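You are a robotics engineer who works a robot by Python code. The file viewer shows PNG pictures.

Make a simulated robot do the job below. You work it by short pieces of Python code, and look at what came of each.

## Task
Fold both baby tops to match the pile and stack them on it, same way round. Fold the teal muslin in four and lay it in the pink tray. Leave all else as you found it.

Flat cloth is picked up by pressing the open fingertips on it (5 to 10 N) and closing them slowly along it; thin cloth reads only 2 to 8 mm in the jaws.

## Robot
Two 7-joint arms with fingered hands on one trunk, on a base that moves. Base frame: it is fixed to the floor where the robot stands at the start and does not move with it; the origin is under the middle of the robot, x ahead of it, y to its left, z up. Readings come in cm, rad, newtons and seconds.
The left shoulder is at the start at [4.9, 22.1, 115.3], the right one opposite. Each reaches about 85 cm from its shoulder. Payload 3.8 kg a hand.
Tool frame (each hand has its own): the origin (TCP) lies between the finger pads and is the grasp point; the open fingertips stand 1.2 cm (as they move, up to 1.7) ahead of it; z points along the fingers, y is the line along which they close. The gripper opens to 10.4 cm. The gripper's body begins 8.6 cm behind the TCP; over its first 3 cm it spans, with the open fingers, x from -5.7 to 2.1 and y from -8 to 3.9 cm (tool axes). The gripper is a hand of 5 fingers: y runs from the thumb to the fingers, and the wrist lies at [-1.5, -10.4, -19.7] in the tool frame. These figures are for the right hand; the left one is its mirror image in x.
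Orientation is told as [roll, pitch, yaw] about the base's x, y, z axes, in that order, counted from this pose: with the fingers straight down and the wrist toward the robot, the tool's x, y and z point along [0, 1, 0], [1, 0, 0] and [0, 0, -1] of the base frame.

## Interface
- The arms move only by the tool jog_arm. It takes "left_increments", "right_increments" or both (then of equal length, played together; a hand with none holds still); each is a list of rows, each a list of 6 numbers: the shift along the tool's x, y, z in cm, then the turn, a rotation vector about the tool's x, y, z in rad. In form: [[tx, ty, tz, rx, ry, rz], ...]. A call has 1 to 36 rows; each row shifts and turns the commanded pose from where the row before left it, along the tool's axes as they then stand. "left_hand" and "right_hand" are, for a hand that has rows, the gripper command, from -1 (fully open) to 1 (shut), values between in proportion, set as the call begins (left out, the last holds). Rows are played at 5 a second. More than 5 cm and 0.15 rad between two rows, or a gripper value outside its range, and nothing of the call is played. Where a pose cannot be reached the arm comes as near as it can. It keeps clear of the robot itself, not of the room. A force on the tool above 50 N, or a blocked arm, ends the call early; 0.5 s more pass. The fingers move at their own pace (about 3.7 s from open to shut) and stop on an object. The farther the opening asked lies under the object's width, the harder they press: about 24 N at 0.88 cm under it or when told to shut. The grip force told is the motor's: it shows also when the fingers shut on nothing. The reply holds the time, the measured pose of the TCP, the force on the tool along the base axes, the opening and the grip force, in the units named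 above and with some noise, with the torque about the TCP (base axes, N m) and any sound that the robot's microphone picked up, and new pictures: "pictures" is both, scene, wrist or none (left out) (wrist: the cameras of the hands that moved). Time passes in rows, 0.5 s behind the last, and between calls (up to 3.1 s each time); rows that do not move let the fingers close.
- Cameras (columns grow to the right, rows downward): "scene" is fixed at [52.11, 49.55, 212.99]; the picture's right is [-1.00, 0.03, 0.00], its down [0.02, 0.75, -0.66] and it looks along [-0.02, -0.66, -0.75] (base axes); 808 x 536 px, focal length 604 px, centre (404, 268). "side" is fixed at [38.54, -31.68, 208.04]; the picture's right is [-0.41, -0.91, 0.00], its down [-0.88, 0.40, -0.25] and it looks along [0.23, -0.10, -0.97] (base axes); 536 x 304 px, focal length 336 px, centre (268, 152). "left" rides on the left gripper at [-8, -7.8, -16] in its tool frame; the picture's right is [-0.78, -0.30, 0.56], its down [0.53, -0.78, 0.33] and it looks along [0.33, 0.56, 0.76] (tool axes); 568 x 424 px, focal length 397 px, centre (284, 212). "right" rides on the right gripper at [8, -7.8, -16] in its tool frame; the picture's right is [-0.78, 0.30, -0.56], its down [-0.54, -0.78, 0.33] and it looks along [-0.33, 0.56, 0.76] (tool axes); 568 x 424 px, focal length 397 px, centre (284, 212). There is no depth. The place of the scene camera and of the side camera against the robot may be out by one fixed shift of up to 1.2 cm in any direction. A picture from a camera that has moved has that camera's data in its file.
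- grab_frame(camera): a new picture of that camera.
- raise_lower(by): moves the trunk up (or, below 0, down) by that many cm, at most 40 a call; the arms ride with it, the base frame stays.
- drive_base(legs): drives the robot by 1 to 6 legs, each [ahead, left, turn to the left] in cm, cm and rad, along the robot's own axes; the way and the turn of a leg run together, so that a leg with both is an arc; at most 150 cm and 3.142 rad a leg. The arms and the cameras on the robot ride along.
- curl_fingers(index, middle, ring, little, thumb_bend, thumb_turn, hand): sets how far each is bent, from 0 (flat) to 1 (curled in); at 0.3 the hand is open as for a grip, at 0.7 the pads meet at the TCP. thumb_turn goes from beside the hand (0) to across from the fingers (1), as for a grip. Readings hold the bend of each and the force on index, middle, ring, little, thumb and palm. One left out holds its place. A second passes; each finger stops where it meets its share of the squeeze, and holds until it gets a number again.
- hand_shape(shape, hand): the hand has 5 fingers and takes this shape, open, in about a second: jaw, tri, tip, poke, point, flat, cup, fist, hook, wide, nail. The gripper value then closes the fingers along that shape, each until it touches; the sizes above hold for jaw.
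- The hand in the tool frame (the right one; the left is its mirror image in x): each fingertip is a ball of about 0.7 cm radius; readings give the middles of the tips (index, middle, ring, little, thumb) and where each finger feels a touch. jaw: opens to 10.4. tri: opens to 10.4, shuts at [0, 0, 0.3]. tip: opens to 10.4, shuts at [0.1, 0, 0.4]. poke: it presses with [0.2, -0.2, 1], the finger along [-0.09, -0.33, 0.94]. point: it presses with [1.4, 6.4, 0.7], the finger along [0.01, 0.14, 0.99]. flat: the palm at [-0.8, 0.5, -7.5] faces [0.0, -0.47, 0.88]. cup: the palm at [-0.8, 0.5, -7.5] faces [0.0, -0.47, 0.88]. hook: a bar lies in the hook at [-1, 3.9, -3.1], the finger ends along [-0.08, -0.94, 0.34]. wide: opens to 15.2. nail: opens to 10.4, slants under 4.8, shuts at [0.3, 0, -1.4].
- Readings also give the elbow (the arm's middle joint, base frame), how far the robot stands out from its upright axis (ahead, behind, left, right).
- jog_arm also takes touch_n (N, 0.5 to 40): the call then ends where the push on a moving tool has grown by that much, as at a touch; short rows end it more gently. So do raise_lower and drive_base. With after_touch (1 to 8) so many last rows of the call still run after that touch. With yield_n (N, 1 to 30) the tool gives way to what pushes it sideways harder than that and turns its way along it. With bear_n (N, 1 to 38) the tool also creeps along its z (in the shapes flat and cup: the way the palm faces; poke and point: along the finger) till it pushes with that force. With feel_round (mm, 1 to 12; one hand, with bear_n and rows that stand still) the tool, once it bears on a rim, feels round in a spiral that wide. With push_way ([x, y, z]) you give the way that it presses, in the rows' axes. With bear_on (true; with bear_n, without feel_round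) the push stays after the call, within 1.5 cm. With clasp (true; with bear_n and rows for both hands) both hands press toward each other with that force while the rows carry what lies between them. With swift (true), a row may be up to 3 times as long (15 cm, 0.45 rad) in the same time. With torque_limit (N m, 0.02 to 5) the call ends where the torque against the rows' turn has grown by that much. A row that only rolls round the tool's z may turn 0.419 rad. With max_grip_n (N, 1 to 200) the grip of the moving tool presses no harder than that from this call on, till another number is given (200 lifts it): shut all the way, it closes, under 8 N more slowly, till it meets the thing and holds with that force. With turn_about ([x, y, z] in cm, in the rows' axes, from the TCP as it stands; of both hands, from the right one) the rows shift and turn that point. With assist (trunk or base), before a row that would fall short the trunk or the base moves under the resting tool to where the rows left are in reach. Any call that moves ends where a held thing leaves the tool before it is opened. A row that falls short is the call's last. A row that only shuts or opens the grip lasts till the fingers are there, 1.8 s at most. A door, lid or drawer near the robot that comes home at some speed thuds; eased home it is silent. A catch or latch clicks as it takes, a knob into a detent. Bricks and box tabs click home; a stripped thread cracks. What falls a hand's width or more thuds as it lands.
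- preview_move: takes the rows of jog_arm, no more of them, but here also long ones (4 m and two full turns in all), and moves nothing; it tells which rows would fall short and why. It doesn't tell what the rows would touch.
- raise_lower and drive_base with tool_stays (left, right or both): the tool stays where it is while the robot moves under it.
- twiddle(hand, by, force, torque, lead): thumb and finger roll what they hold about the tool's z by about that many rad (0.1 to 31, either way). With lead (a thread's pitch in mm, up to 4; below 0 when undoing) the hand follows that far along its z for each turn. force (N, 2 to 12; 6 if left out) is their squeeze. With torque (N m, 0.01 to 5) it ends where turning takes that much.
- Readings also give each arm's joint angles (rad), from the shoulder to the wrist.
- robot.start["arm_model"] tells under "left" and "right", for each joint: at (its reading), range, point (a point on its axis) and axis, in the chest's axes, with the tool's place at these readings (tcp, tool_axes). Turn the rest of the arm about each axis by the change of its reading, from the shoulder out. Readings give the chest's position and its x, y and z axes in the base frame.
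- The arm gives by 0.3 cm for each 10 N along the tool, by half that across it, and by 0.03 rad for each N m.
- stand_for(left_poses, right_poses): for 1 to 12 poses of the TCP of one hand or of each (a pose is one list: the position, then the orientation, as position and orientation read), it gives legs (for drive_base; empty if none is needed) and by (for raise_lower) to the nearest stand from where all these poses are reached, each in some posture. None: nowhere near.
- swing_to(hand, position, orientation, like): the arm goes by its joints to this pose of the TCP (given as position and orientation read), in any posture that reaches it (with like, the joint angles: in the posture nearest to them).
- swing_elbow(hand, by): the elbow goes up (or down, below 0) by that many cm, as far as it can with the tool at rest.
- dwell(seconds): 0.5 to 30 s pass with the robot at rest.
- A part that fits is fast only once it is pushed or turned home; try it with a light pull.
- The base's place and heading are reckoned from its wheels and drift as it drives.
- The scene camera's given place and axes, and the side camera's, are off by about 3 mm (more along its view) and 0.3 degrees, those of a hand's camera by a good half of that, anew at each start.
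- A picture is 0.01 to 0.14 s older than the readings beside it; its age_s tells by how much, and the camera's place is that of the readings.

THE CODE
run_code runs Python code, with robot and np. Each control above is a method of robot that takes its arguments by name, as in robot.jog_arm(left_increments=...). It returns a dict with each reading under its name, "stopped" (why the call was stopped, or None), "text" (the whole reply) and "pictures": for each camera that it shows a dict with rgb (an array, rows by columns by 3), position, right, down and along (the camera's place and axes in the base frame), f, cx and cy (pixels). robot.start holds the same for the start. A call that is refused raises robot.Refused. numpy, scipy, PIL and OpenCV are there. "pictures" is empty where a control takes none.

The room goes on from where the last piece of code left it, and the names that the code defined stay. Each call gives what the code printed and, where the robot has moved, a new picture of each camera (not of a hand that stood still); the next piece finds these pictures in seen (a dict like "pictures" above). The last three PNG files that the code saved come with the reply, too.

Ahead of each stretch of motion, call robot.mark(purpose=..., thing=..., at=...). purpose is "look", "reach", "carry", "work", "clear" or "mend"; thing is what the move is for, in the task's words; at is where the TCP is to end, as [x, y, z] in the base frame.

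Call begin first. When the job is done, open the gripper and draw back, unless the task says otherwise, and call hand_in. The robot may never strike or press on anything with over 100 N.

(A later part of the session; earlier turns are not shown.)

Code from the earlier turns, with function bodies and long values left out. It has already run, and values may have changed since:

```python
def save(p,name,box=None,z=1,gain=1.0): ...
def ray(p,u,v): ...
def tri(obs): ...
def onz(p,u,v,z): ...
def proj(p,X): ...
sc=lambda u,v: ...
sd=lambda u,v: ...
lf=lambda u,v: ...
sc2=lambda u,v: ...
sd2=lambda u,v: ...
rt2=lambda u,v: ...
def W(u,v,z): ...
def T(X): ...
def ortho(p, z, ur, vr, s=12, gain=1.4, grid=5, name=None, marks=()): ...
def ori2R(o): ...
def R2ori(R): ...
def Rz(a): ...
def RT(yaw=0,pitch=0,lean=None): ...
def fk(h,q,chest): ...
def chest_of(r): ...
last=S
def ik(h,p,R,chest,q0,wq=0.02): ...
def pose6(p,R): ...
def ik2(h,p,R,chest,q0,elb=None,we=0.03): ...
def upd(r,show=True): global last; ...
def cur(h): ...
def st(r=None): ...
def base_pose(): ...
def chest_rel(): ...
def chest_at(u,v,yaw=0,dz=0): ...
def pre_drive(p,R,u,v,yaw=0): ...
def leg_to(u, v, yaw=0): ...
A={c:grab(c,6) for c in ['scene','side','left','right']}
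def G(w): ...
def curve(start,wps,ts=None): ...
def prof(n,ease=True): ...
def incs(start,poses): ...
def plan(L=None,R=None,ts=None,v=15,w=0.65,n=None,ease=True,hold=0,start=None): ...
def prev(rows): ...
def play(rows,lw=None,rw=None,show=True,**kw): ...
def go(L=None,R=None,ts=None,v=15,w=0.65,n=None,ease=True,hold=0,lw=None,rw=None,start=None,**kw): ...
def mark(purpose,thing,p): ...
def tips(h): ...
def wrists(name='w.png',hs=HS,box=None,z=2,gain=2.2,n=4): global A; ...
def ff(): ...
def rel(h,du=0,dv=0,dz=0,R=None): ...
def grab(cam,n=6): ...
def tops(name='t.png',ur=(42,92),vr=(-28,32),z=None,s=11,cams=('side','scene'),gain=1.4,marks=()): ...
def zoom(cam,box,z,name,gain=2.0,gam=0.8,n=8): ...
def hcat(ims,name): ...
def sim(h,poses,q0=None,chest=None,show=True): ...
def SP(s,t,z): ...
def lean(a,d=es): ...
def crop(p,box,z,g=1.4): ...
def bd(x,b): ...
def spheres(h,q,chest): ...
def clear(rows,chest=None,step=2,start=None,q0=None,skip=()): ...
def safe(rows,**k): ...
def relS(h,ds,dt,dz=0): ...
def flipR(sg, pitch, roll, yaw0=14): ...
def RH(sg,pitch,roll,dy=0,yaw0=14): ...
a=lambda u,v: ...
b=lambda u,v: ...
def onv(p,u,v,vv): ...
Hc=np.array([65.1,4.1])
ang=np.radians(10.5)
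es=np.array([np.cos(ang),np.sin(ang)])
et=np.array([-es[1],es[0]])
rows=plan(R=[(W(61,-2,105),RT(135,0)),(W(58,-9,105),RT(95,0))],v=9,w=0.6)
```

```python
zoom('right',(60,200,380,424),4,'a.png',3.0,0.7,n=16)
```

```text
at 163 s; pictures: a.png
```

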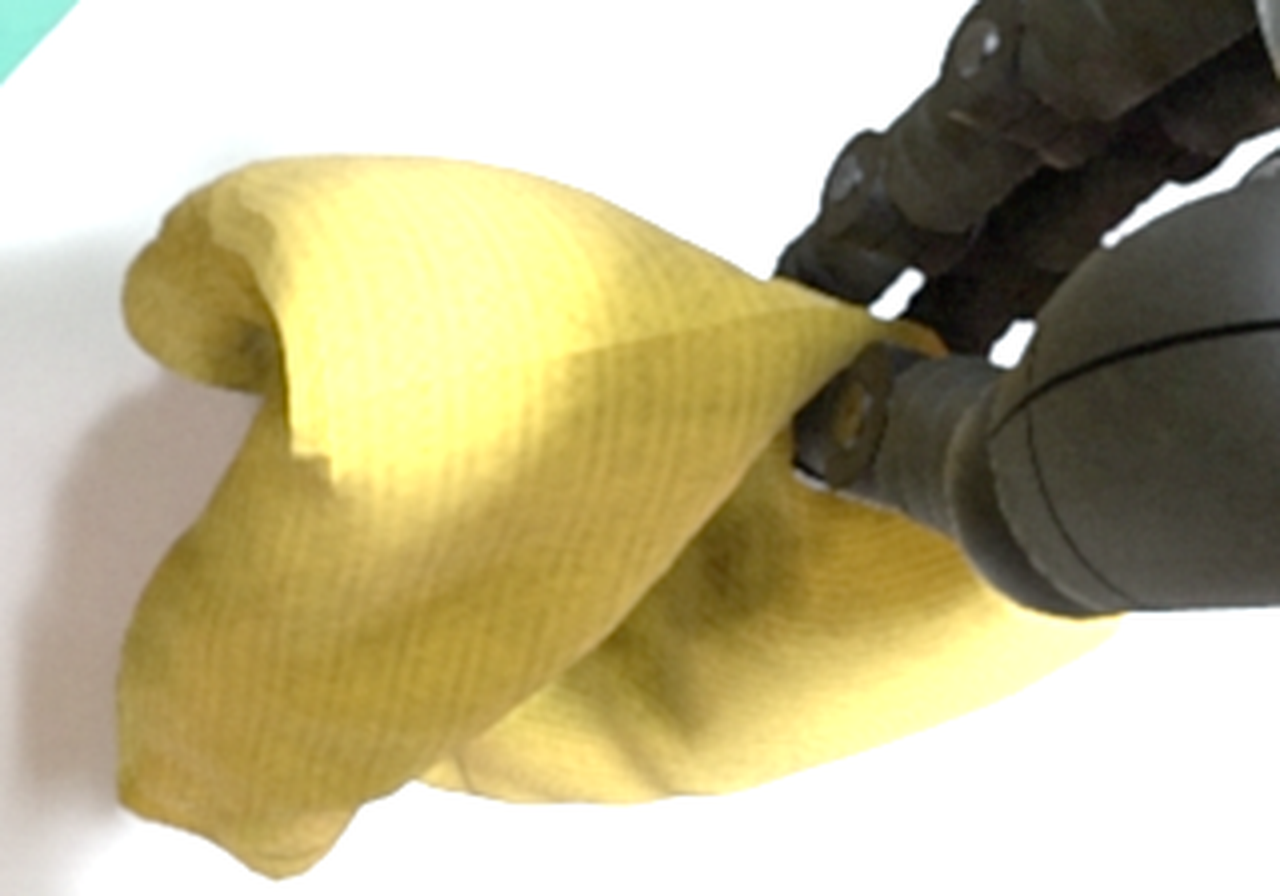

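```python
mark('work','yellow baby top, lay the bundle face up',W(64.5,-6,86.4))
wr=[(W(66,-5,105),RT(50,10)),(W(77,-3.5,104.5),RT(14,24)),(W(82,-3,102),RT(10,28))]
rows=plan(R=wr,v=10,w=0.6)
if safe(rows):
    r=play(rows)
    rows=plan(R=[(W(78.5,-3.6,98.5),RT(10,30)),(W(73.5,-4.5,93.5),RT(10,33)),(W(68.5,-5.4,89),RT(10,36)),(W(64.5,-6,86.5),RT(10,38))],v=7)
    if safe(rows):
        r=play(rows)
        tops('c.png',ur=(56,92),vr=(-20,12),s=20,z=84.5);zoom('right',(60,60,480,400),2.6,'a.png',2.2)
```

```text
clearance right {} ikerr 0.0
preview 23 rows: every row is in reach
right fingertips at the last pose, as now bent (base frame): [[80.7, -17.1, 101.9], [80.8, -18.9, 101.7], [80.1, -20.6, 102.0], [79.7, -22.0, 103.1], [79.6, -18.1, 101.3]]
t 167.9 stopped None
  L uvz [61.94 30.01 97.93] rpy [ -0.  -0. -50.] F [0. 0. 0.] w 2.98 g 0.0 elb [ 27.  53. 123.] q [ 1.06  1.68 -1.15  2.2   1.8  -0.81 -0.46]
  R uvz [ 81.99  -2.98 101.92] rpy [ -0. -28.  10.] F [ 0.3 -0.5 -0.8] w 0.0 g 13.3 elb [ 50. -37. 118.] q [ 1.49  0.71 -1.61  1.92  0.29 -1.05  1.42]
  TEXT: ["right joints allow a turn about the tool's z of: [2.094, -0.873]", 'stops so far: 1']
 clearance right {'table': (np.float64(3.8), 'thumb', 24)} ikerr 0.0
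preview 25 rows: every row is in reach
right fingertips at the last pose, as now bent (base frame): [[62.9, -16.8, 86.4], [63.2, -18.6, 86.4], [62.3, -20.3, 86.5], [61.7, -21.7, 87.6], [62.0, -17.9, 85.8]]
t 173.4 stopped None
  L uvz [61.93 30.01 97.93] rpy [ -0.  -0. -50.] F [ 0.  -0.1  0.2] w 2.98 g 0.0 elb [ 27.  53. 123.] q [ 1.06  1.68 -1.15  2.2   1.8  -0.81 -0.46]
  R uvz [64.47 -5.94 86.49] rpy [ -0. -38.  10.] F [ 0.7 -0.4 -0.2] w 0.0 g 14.4 elb [ 42. -41. 109.] q [ 1.02  0.88 -1.91  2.21 -0.68 -1.3   1.86]
  TEXT: ["right joints allow a turn about the tool's z of: [2.443, -1.745]", 'stops so far: 1']
at 174 s; pictures: scene, right, side, c.png, a.png
```

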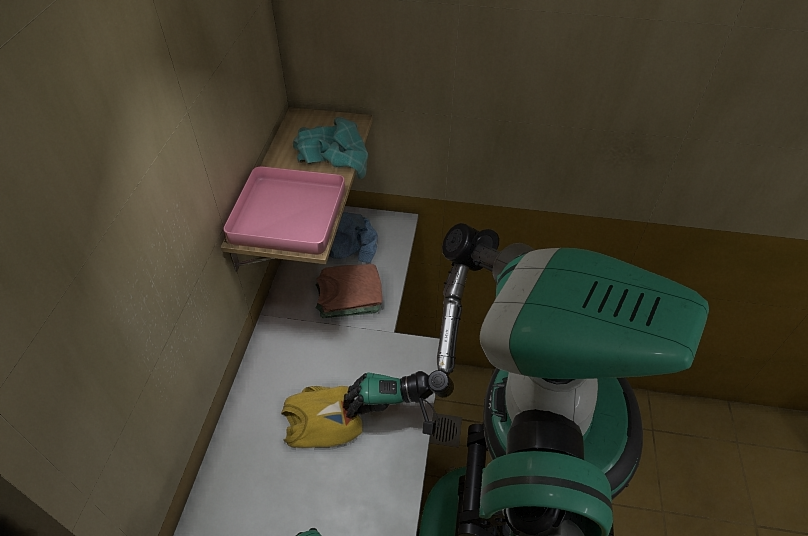

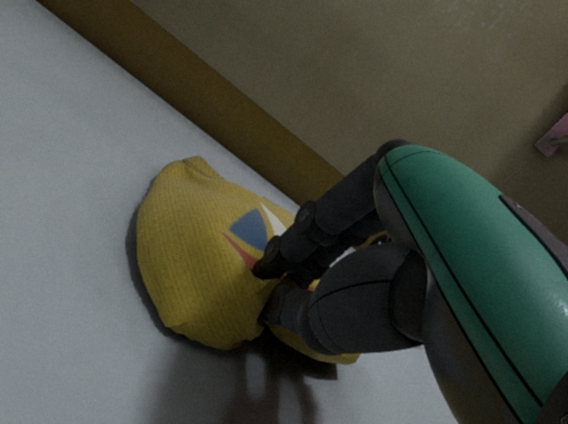

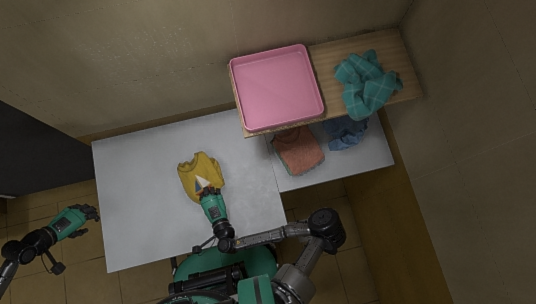

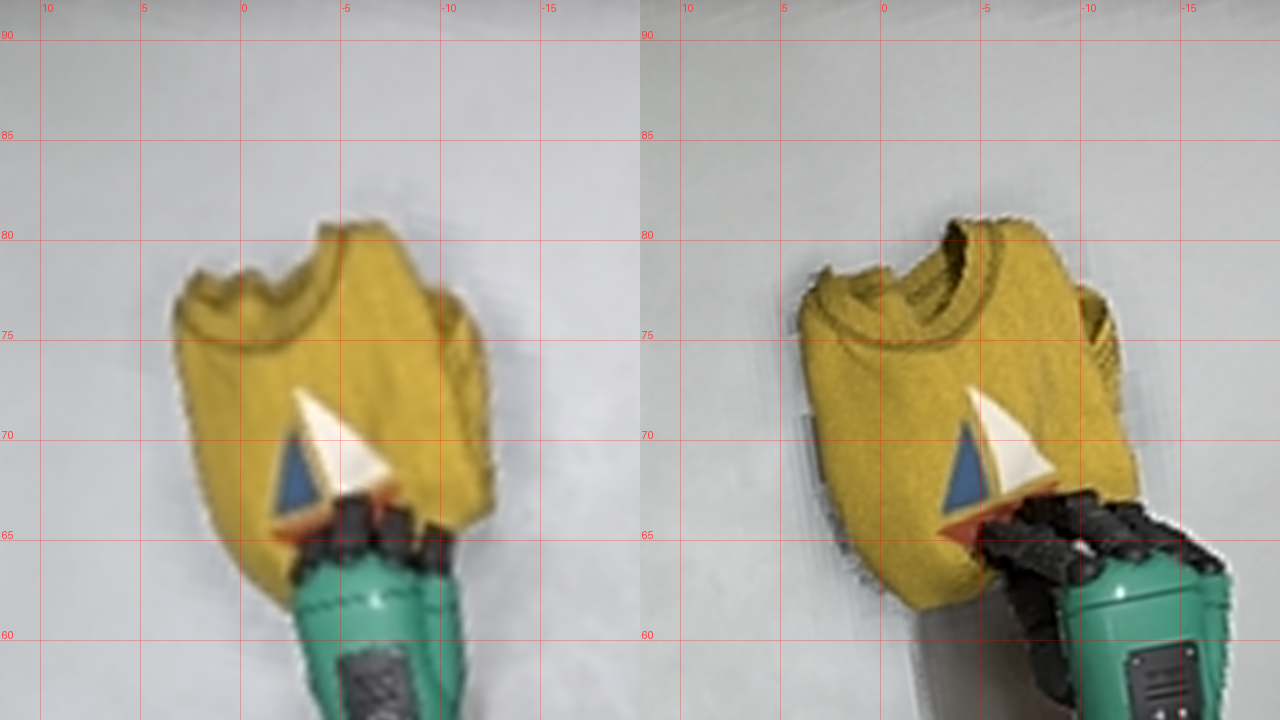

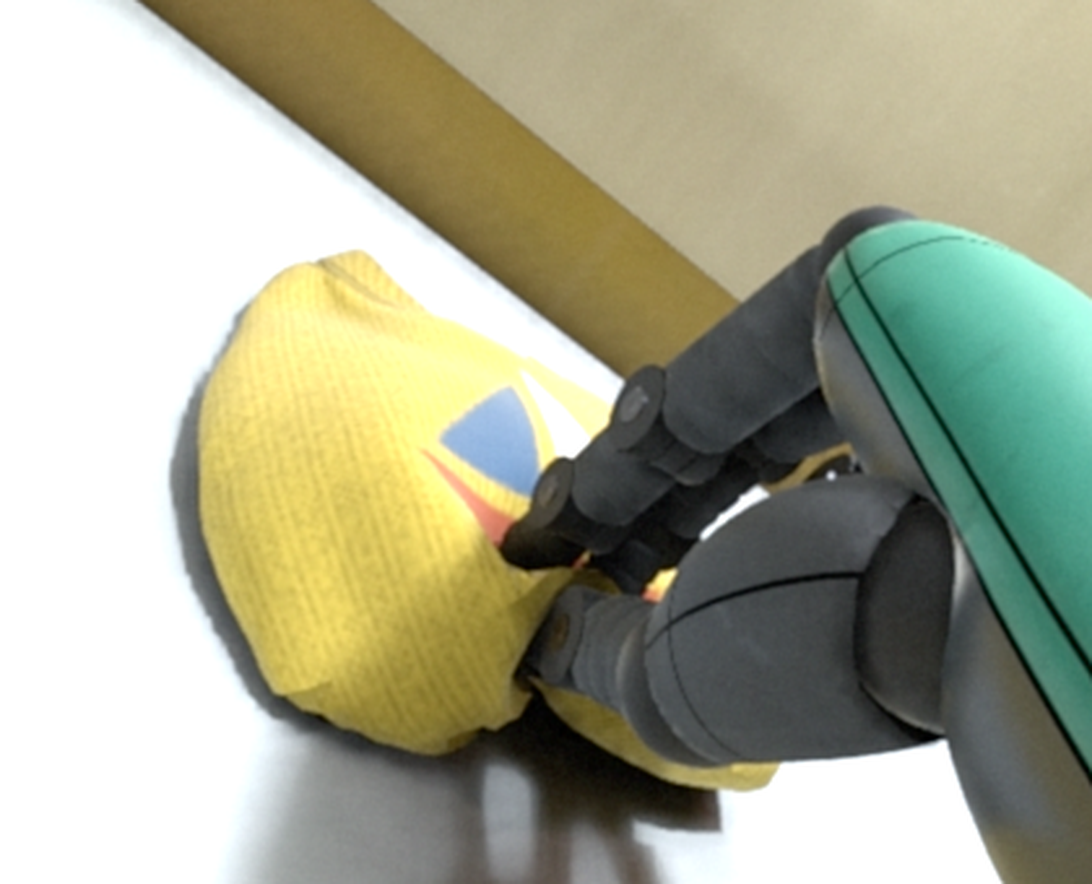

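```python
mark('clear','yellow baby top',W(58,-16,94))
rows=plan(R=[(W(64.3,-6,86.8),RT(10,34)),(W(62,-7,89),RT(14,28)),(W(58,-17,94),RT(45,12))],ts=[5,8,15],n=15,ease=False)
if safe(rows):
    r=play(rows,rw=3.2)
    tops('c.png',ur=(56,88),vr=(-20,12),s=20,z=84.5);zoom('right',(60,60,480,400),2.6,'a.png',2.2)
```

```text
clearance right {'table': (np.float64(3.9), 'thumb', 0)} ikerr 0.31
preview 15 rows: right hand would fall short: row 12 (row 12: joint 4 at its end (1 is at the shoulder); short by 1.0 cm and 0.035 rad; another posture of the arm reaches the last pose; with assist the robot looks for a place from which the rows are in reach)
right fingertips at the last pose, as now bent (base frame): [[53.9, -26.4, 93.7], [55.1, -27.8, 93.5], [55.5, -29.6, 94.0], [56.3, -30.8, 95.2], [53.6, -27.9, 93.5]]
at 174 s; pictures: scene, side
```

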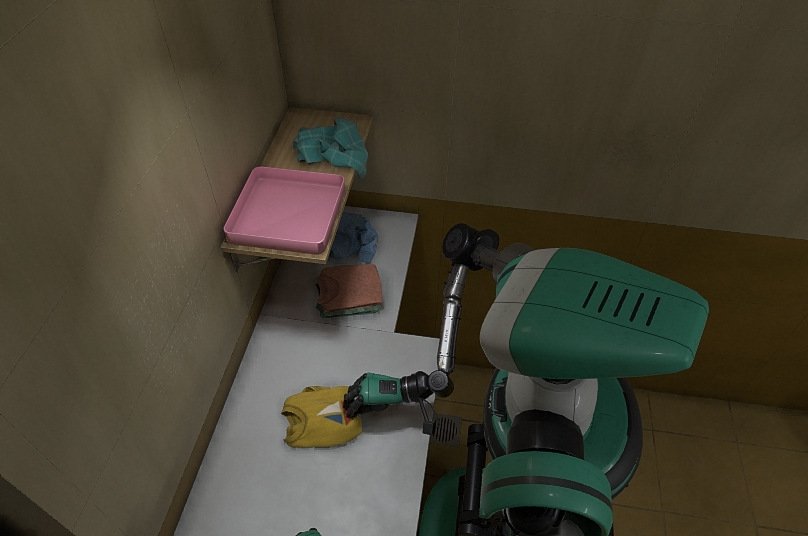

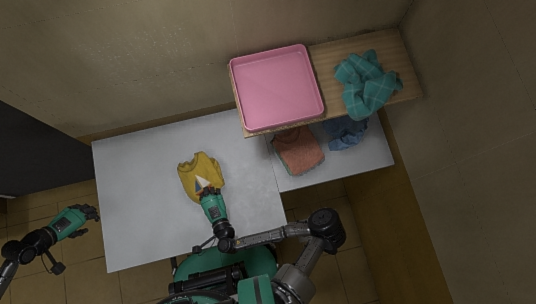

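```python
rows=plan(R=[(W(64.3,-6,86.8),RT(10,34)),(W(63,-7,89.5),RT(16,24)),(W(64,-15,92),RT(60,10))],ts=[5,8,15],n=15,ease=False)
if safe(rows):
    r=play(rows,rw=3.2)
    tops('c.png',ur=(56,88),vr=(-20,12),s=20,z=84.5);zoom('right',(0,60,480,424),2.4,'a.png',2.2)
```

```text
clearance right {'table': (np.float64(3.9), 'thumb', 0)} ikerr 0.0
preview 15 rows: every row is in reach
right fingertips at the last pose, as now bent (base frame): [[60.0, -25.6, 91.7], [61.5, -26.6, 91.5], [62.3, -28.2, 92.0], [63.4, -29.1, 93.2], [60.1, -27.1, 91.6]]
t 177.5 stopped None
  L uvz [61.92 30.01 97.95] rpy [ -0.  -0. -50.] F [0.1 0.1 0.5] w 2.98 g 0.0 elb [ 27.  53. 123.] q [ 1.06  1.68 -1.15  2.2   1.8  -0.81 -0.46]
  R uvz [ 64.05 -15.07  91.94] rpy [  0. -10.  60.] F [ 0.1 -0.1 -0.3] w 3.35 g 0.1 elb [ 36. -48. 122.] q [ 1.83  1.32 -2.16  2.13  1.79 -0.42 -0.52]
  TEXT: ["right joints allow a turn about the tool's z of: [0.0, -2.967]", 'stops so far: 1']
at 178 s; pictures: scene, right, side, c.png, a.png
```

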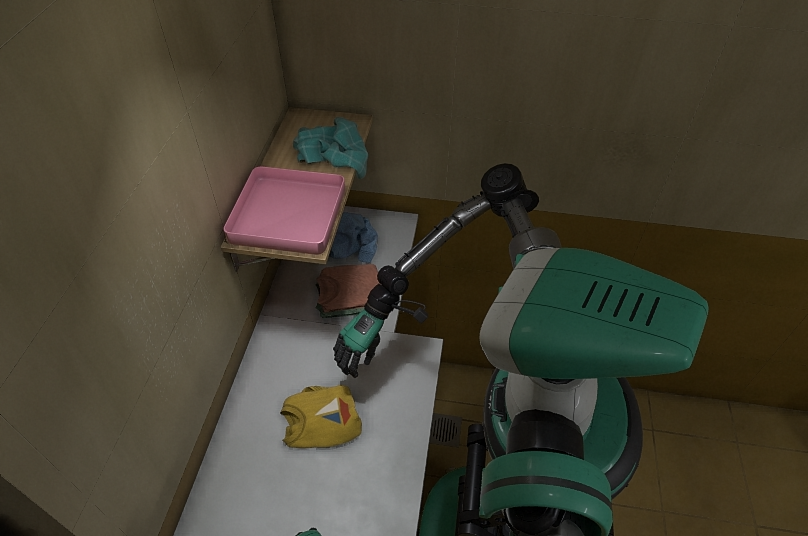

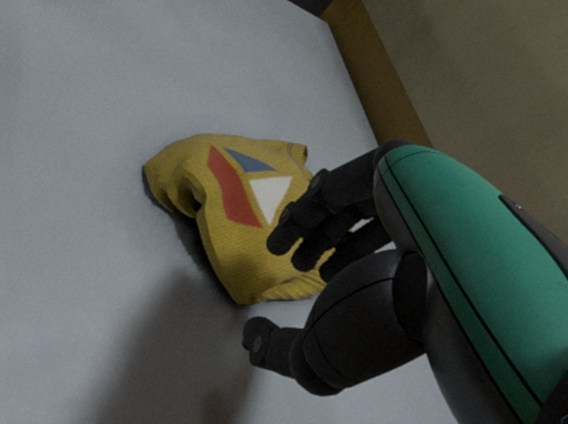

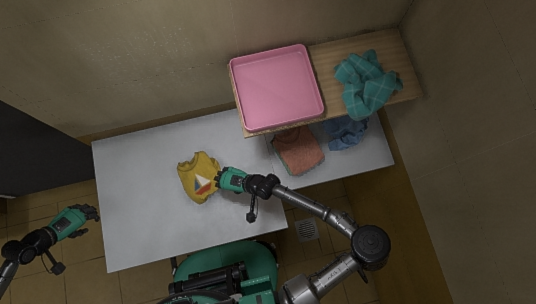

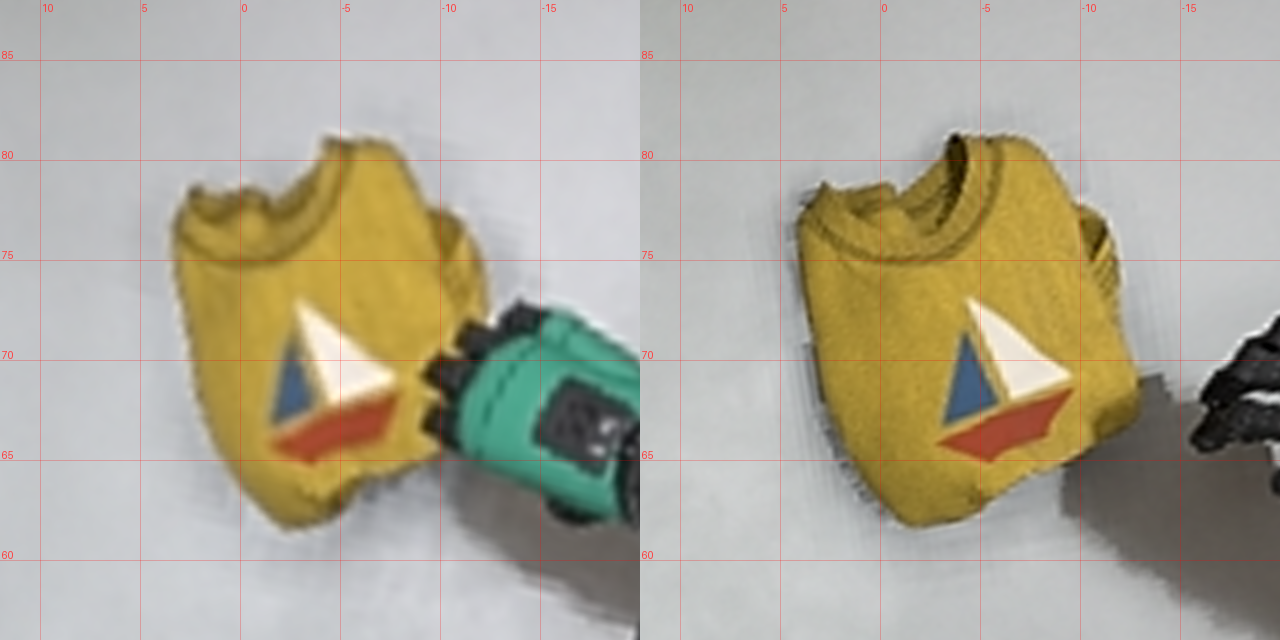

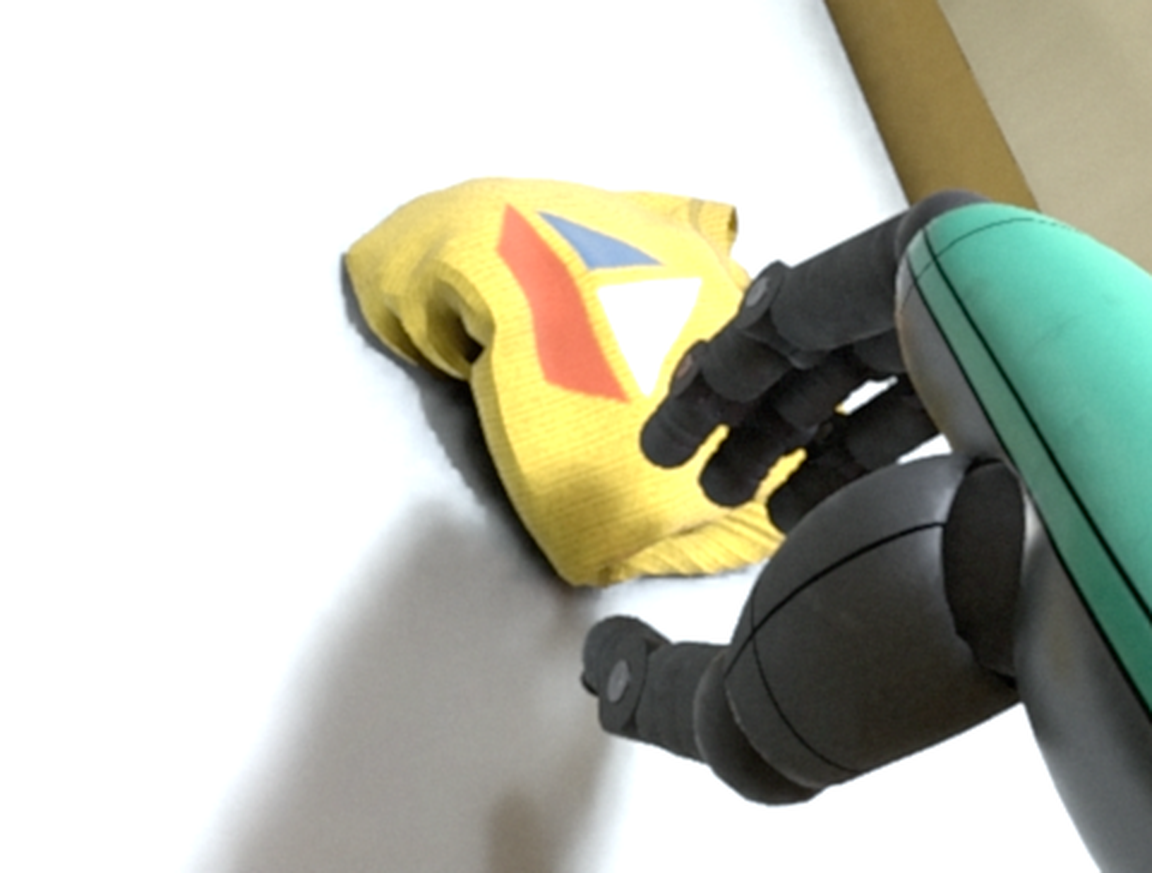

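```python
A['scene']=grab('scene',16);A['side']=grab('side',16);A['left']=grab('left',12)
hcat([crop(A['scene'],(270,370,375,460),7.5,1.7),crop(A['side'],(168,142,232,212),9.6,1.5)],'a.png')
crop(A['left'],(230,0,480,120),5,3).save('b.png')
a=lambda u,v:(A['right'],u/2.4,60+v/2.4)
for k,o in {'sail tip':[a(702,280),(A['scene'],*proj(A['scene'],W(73.2,-4.4,84.5))),(A['side'],*proj(A['side'],W(73.1,-2.9,84.5)))],
 'hull L':[a(508,203),(A['scene'],*proj(A['scene'],W(65.9,-2.8,84.5))),(A['side'],*proj(A['side'],W(65.9,-1.4,84.5)))],
 'hull R':[a(628,402),(A['scene'],*proj(A['scene'],W(68.6,-9.6,84.5))),(A['side'],*proj(A['side'],W(68.5,-8,84.5)))]}.items():
    x,e=tri(o);print(k,T(x),e)
for nm,(u,v) in {'Lcorner':(343,255),'Rcorner':(590,588)}.items():
    for z in (83.5,84.5): print(nm,z,T(onz(*a(u,v),z)))
```

```text
sail tip [72.81 -3.41 86.5 ] [0.32, 0.06, 0.27]
hull L [65.62 -1.89 86.2 ] [0.21, 0.09, 0.21]
hull R [68.26 -8.52 86.5 ] [0.38, 0.07, 0.34]
Lcorner 83.5 [61.56 -3.16 83.5 ]
Lcorner 84.5 [61.13 -3.9  84.5 ]
Rcorner 83.5 [ 68.05 -13.5   83.5 ]
Rcorner 84.5 [ 67.34 -13.79  84.5 ]
at 178 s; pictures: a.png, b.png
```

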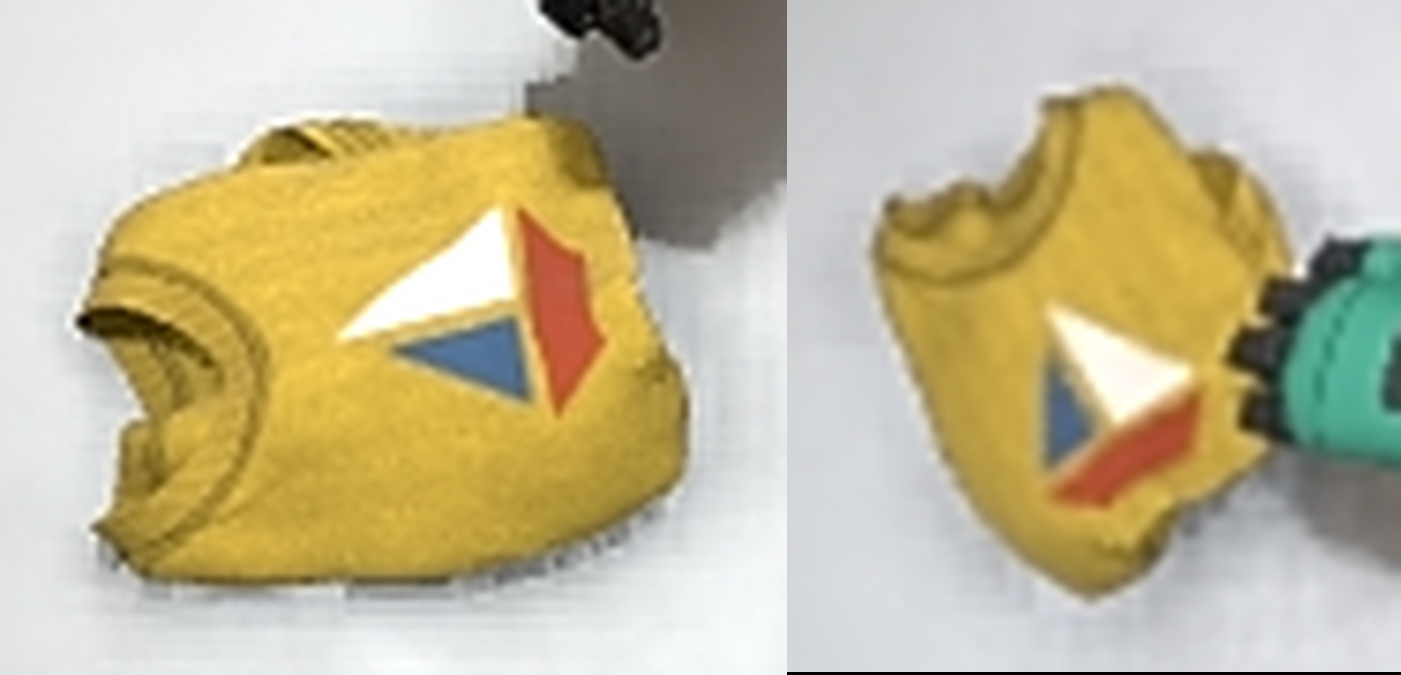

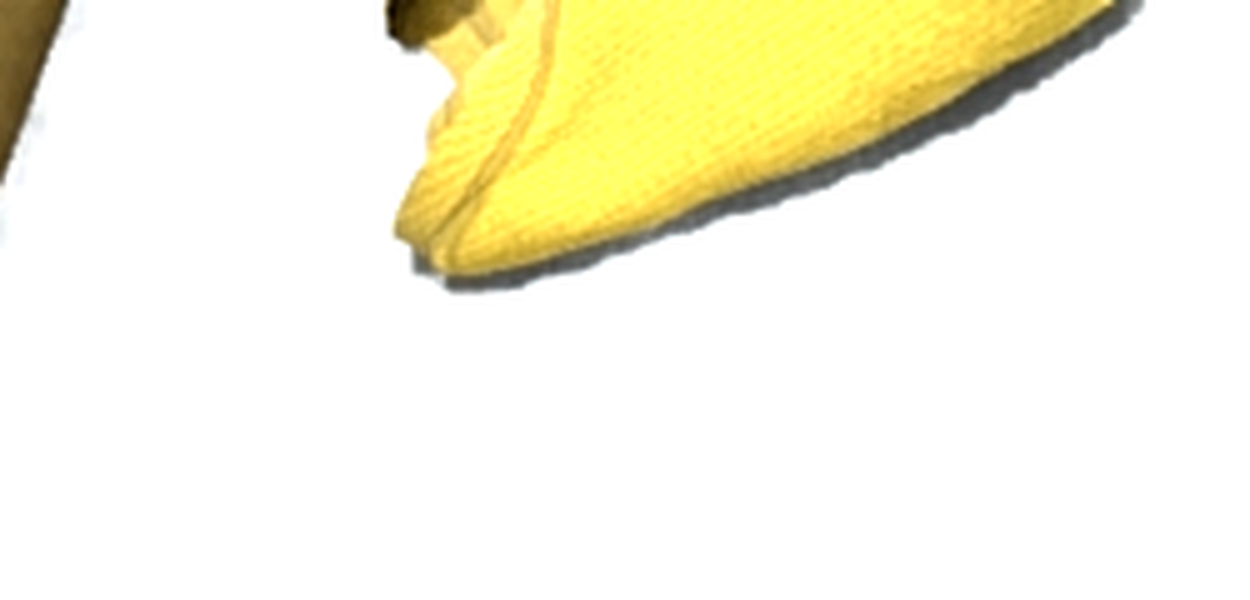

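```python
def frame(u,v,deg):
    global Hc,ang,es,et
    Hc=np.array([u,v]);ang=np.radians(deg);es=np.array([np.cos(ang),np.sin(ang)]);et=np.array([-es[1],es[0]])
frame(64.3,-7.3,23)
mark('reach','yellow baby top, both crease corners',SP(1.2,5.9,84.3))
wl=[(W(62,12,94),RT(-40,6)),(SP(1.0,5.9,88.8),RT(23-55,10))];wr=[(W(66,-14,90.5),RT(68,10)),(SP(1.2,-6.1,88.8),RT(23+50,10))]
rows=plan(wl,wr)
if safe(rows):
    r=play(rows,lw=3.4,rw=3.3)
    A['left']=grab('left');A['right']=grab('right')
    hcat([ortho(A['left'],84,(56,78),(-12,10),28,2.2,grid=2,marks=tips('left')),ortho(A['right'],84,(58,80),(-20,2),28,2.2,grid=2,marks=tips('right'))],'b.png')
    wrists('a.png',gain=2.0)
```

```text
clearance left {} ikerr 0.0
 clearance right {} ikerr 0.0
preview 16 rows: every row is in reach
left fingertips at the last pose, as now bent (base frame): [[62.9, -14.8, 88.7], [64.1, -13.5, 88.7], [65.1, -12.2, 89.1], [66.1, -11.1, 90.3], [60.0, -11.3, 88.0]]
right fingertips at the last pose, as now bent (base frame): [[64.9, -22.1, 88.8], [66.4, -22.9, 88.8], [67.9, -23.6, 89.3], [69.2, -24.3, 90.5], [63.3, -26.5, 88.1]]
t 181.2 stopped None
  L uvz [62.94 -1.47 88.68] rpy [  0. -10. -32.] F [-0.2  0.2  0.1] w 3.35 g 0.2 elb [ 45.  39. 105.] q [ 0.89  0.65 -1.37  2.17  0.27 -1.17  0.99]
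  R uvz [ 67.66 -12.48  88.8 ] rpy [  0. -10.  73.] F [ 0.4 -0.5 -0.4] w 3.35 g 0.0 elb [ 42. -45. 120.] q [ 1.57  1.1  -1.94  1.85  2.16 -0.54 -1.02]
  TEXT: ["left joints allow a turn about the tool's z of: [4.014, -1.396]", "right joints allow a turn about the tool's z of: [0.175, -2.618]", 'stops so far: 1']
at 181 s; pictures: scene, right, left, side, b.png, a.png
```

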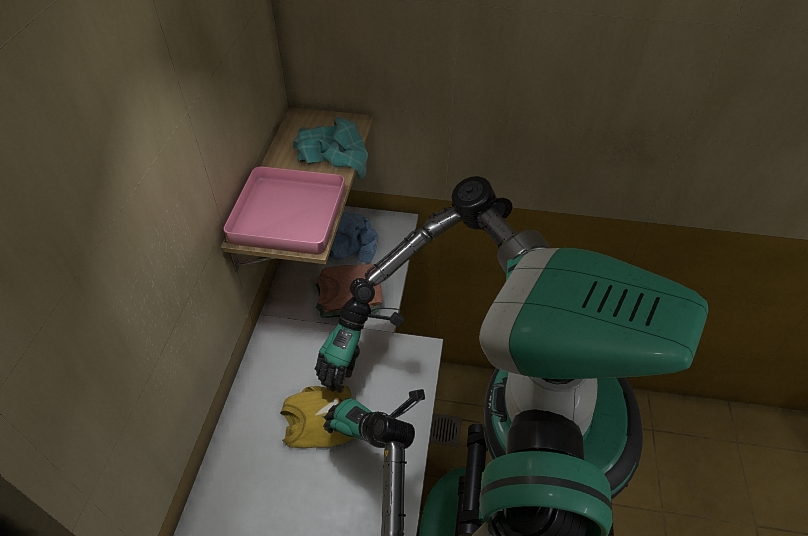

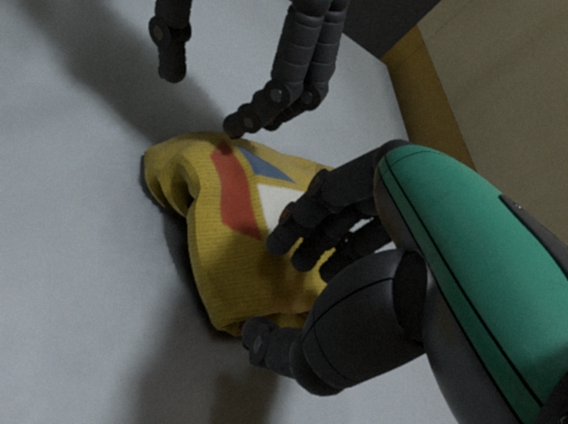

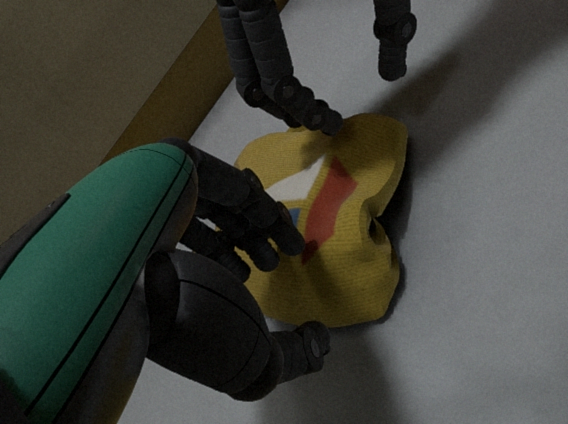

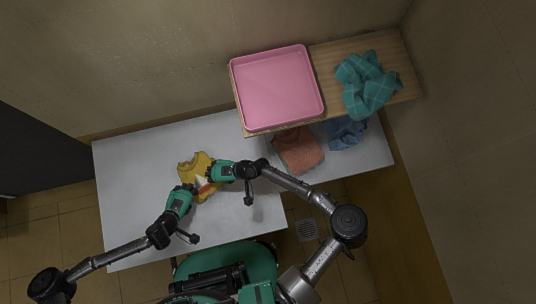

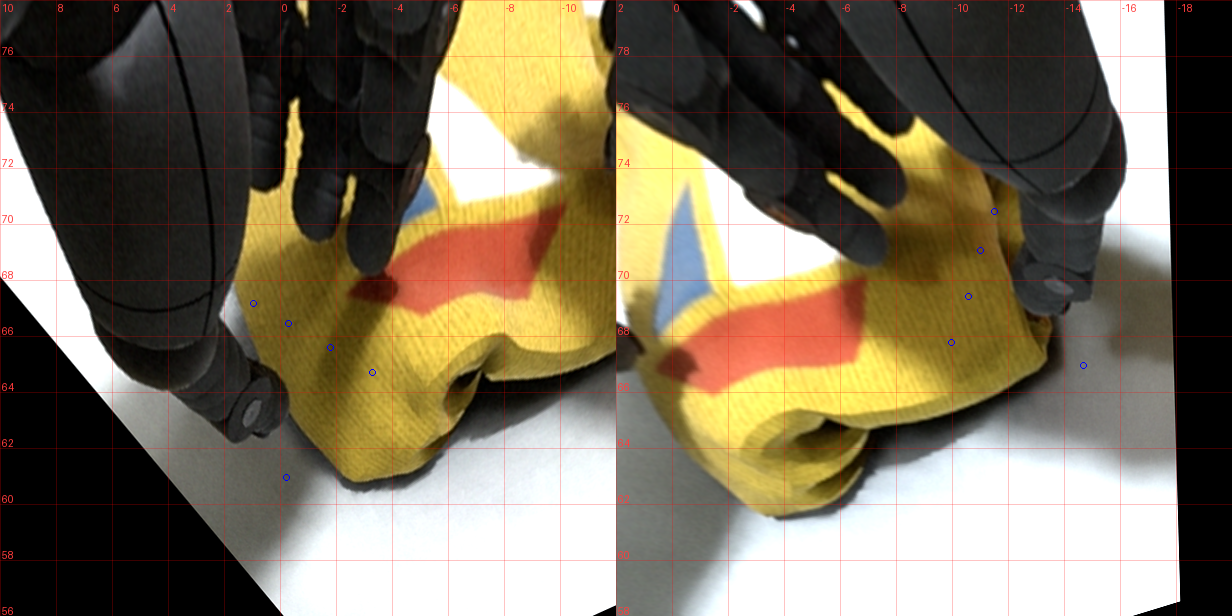

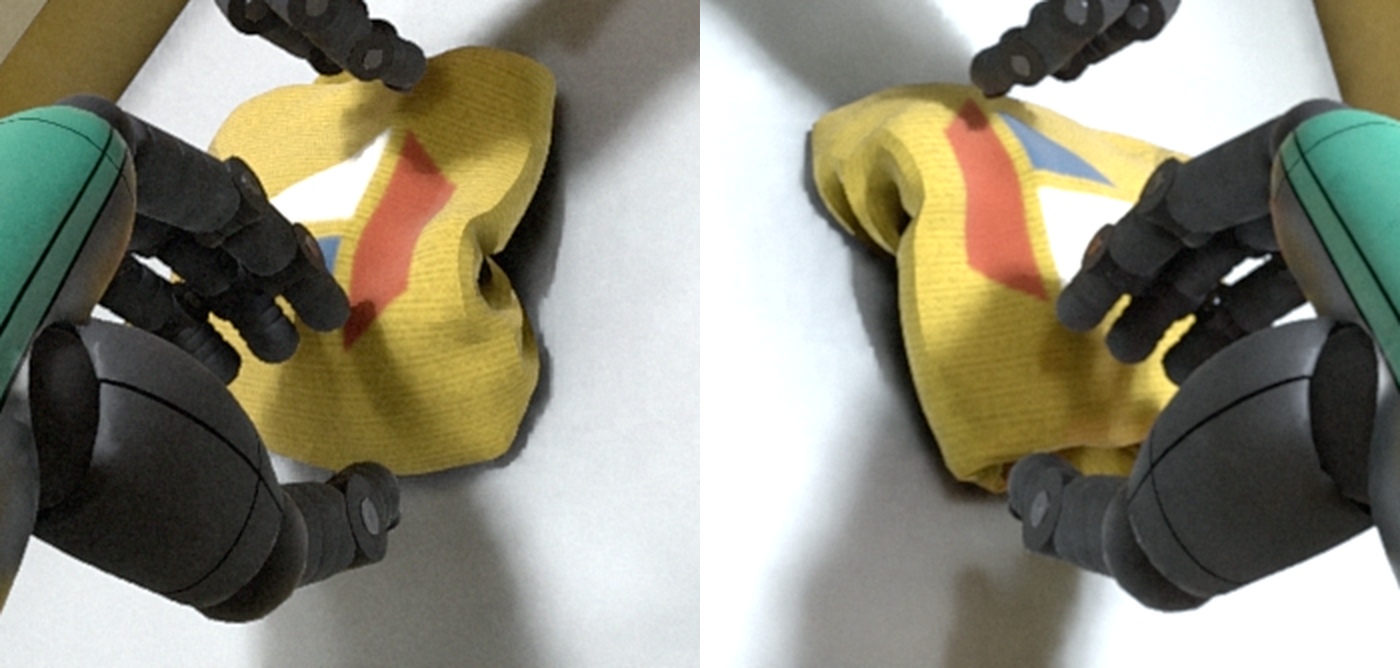

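```python
r=go([(W(62.1,-2.4,85.0),RT(-32,10))],[(W(67.8,-12.4,85.2),RT(73,10))],n=7,hold=4,bear_n=6)
mark('carry','yellow baby top, onto the pile',W(66.4,-44,88.5))
r=go([rel('left')],[rel('right')],n=1,hold=5,bear_n=6,lw=0,rw=0,max_grip_n=14)
print(last['left_fingertips'],last['right_fingertips'])
wrists('a.png',gain=2.0)
frame(64.95,-7.4,29.5)
r=go([(SP(0,6.1,86.5),RT(-28,16)),(SP(0,6.5,89),RT(-24,22))],[(SP(0,-6.1,86.5),RT(76,16)),(SP(0,-6.5,89),RT(78,22))],v=5,hold=2)
wrists('b.png',gain=2.0);zoom('scene',(260,360,400,470),7,'c.png',1.7)
```

```text
t 183.9 stopped None
  L uvz [62.28 -2.5  84.38] rpy [ -0. -10. -32.] F [0.8 1.4 7.2] w 3.25 g 0.2 elb [ 44.  38. 103.] q [ 0.81  0.61 -1.42  2.08  0.14 -1.08  1.02]
  R uvz [ 67.94 -12.09  84.34] rpy [ -0. -10.  73.] F [-0.7 -0.1  6.8] w 3.16 g 0.1 elb [ 43. -44. 117.] q [ 1.44  1.03 -1.9   1.76  2.18 -0.49 -1.11]
  TEXT: ["left joints allow a turn about the tool's z of: [4.014, -1.571]", "right joints allow a turn about the tool's z of: [0.175, -2.618]", 'stops so far: 1']
t 187.4 stopped None
  L uvz [62.29 -2.62 84.46] rpy [ -0. -11. -32.] F [ 1.3 -1.9  6.3] w 0.0 g 13.9 elb [ 44.  38. 103.] q [ 0.81  0.61 -1.42  2.09  0.14 -1.08  1.02]
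  R uvz [ 67.98 -12.02  84.49] rpy [ -0. -10.  73.] F [1.  1.8 6.8] w 0.0 g 14.0 elb [ 43. -44. 117.] q [ 1.43  1.04 -1.89  1.76  2.18 -0.49 -1.12]
  TEXT: ["left joints allow a turn about the tool's z of: [4.014, -1.571]", "right joints allow a turn about the tool's z of: [0.175, -2.618]", 'stops so far: 1']
[[-0.68, 1.2, 0.41], [1.23, 0.88, 0.44], [2.8, 0.21, 0.09], [4.25, 0.33, -1.18], [0.05, -0.34, 0.31]] [[0.9, 0.79, 0.48], [-1.08, 0.77, 0.48], [-2.77, -0.02, 0.04], [-4.22, 0.15, -1.27], [-0.05, -0.9, 0.34]]
t 190.5 stopped None
  L uvz [61.82 -1.67 88.72] rpy [  0. -22. -24.] F [ 1.1 -3.7 -0.1] w 0.0 g 13.8 elb [ 42.  39. 102.] q [ 0.7   0.64 -1.39  2.24 -0.19 -1.22  1.2 ]
  R uvz [ 68.06 -13.09  88.61] rpy [  0. -22.  78.] F [-0.5  3.7 -0.6] w 0.0 g 13.9 elb [ 40. -45. 116.] q [ 1.26  1.13 -1.64  1.72  2.5  -0.67 -1.5 ]
  TEXT: ["left joints allow a turn about the tool's z of: [1.396, -1.571]", "right joints allow a turn about the tool's z of: [0.524, -2.269]", 'stops so far: 1']
at 191 s; pictures: scene, right, left, side, a.png, b.png, c.png
```

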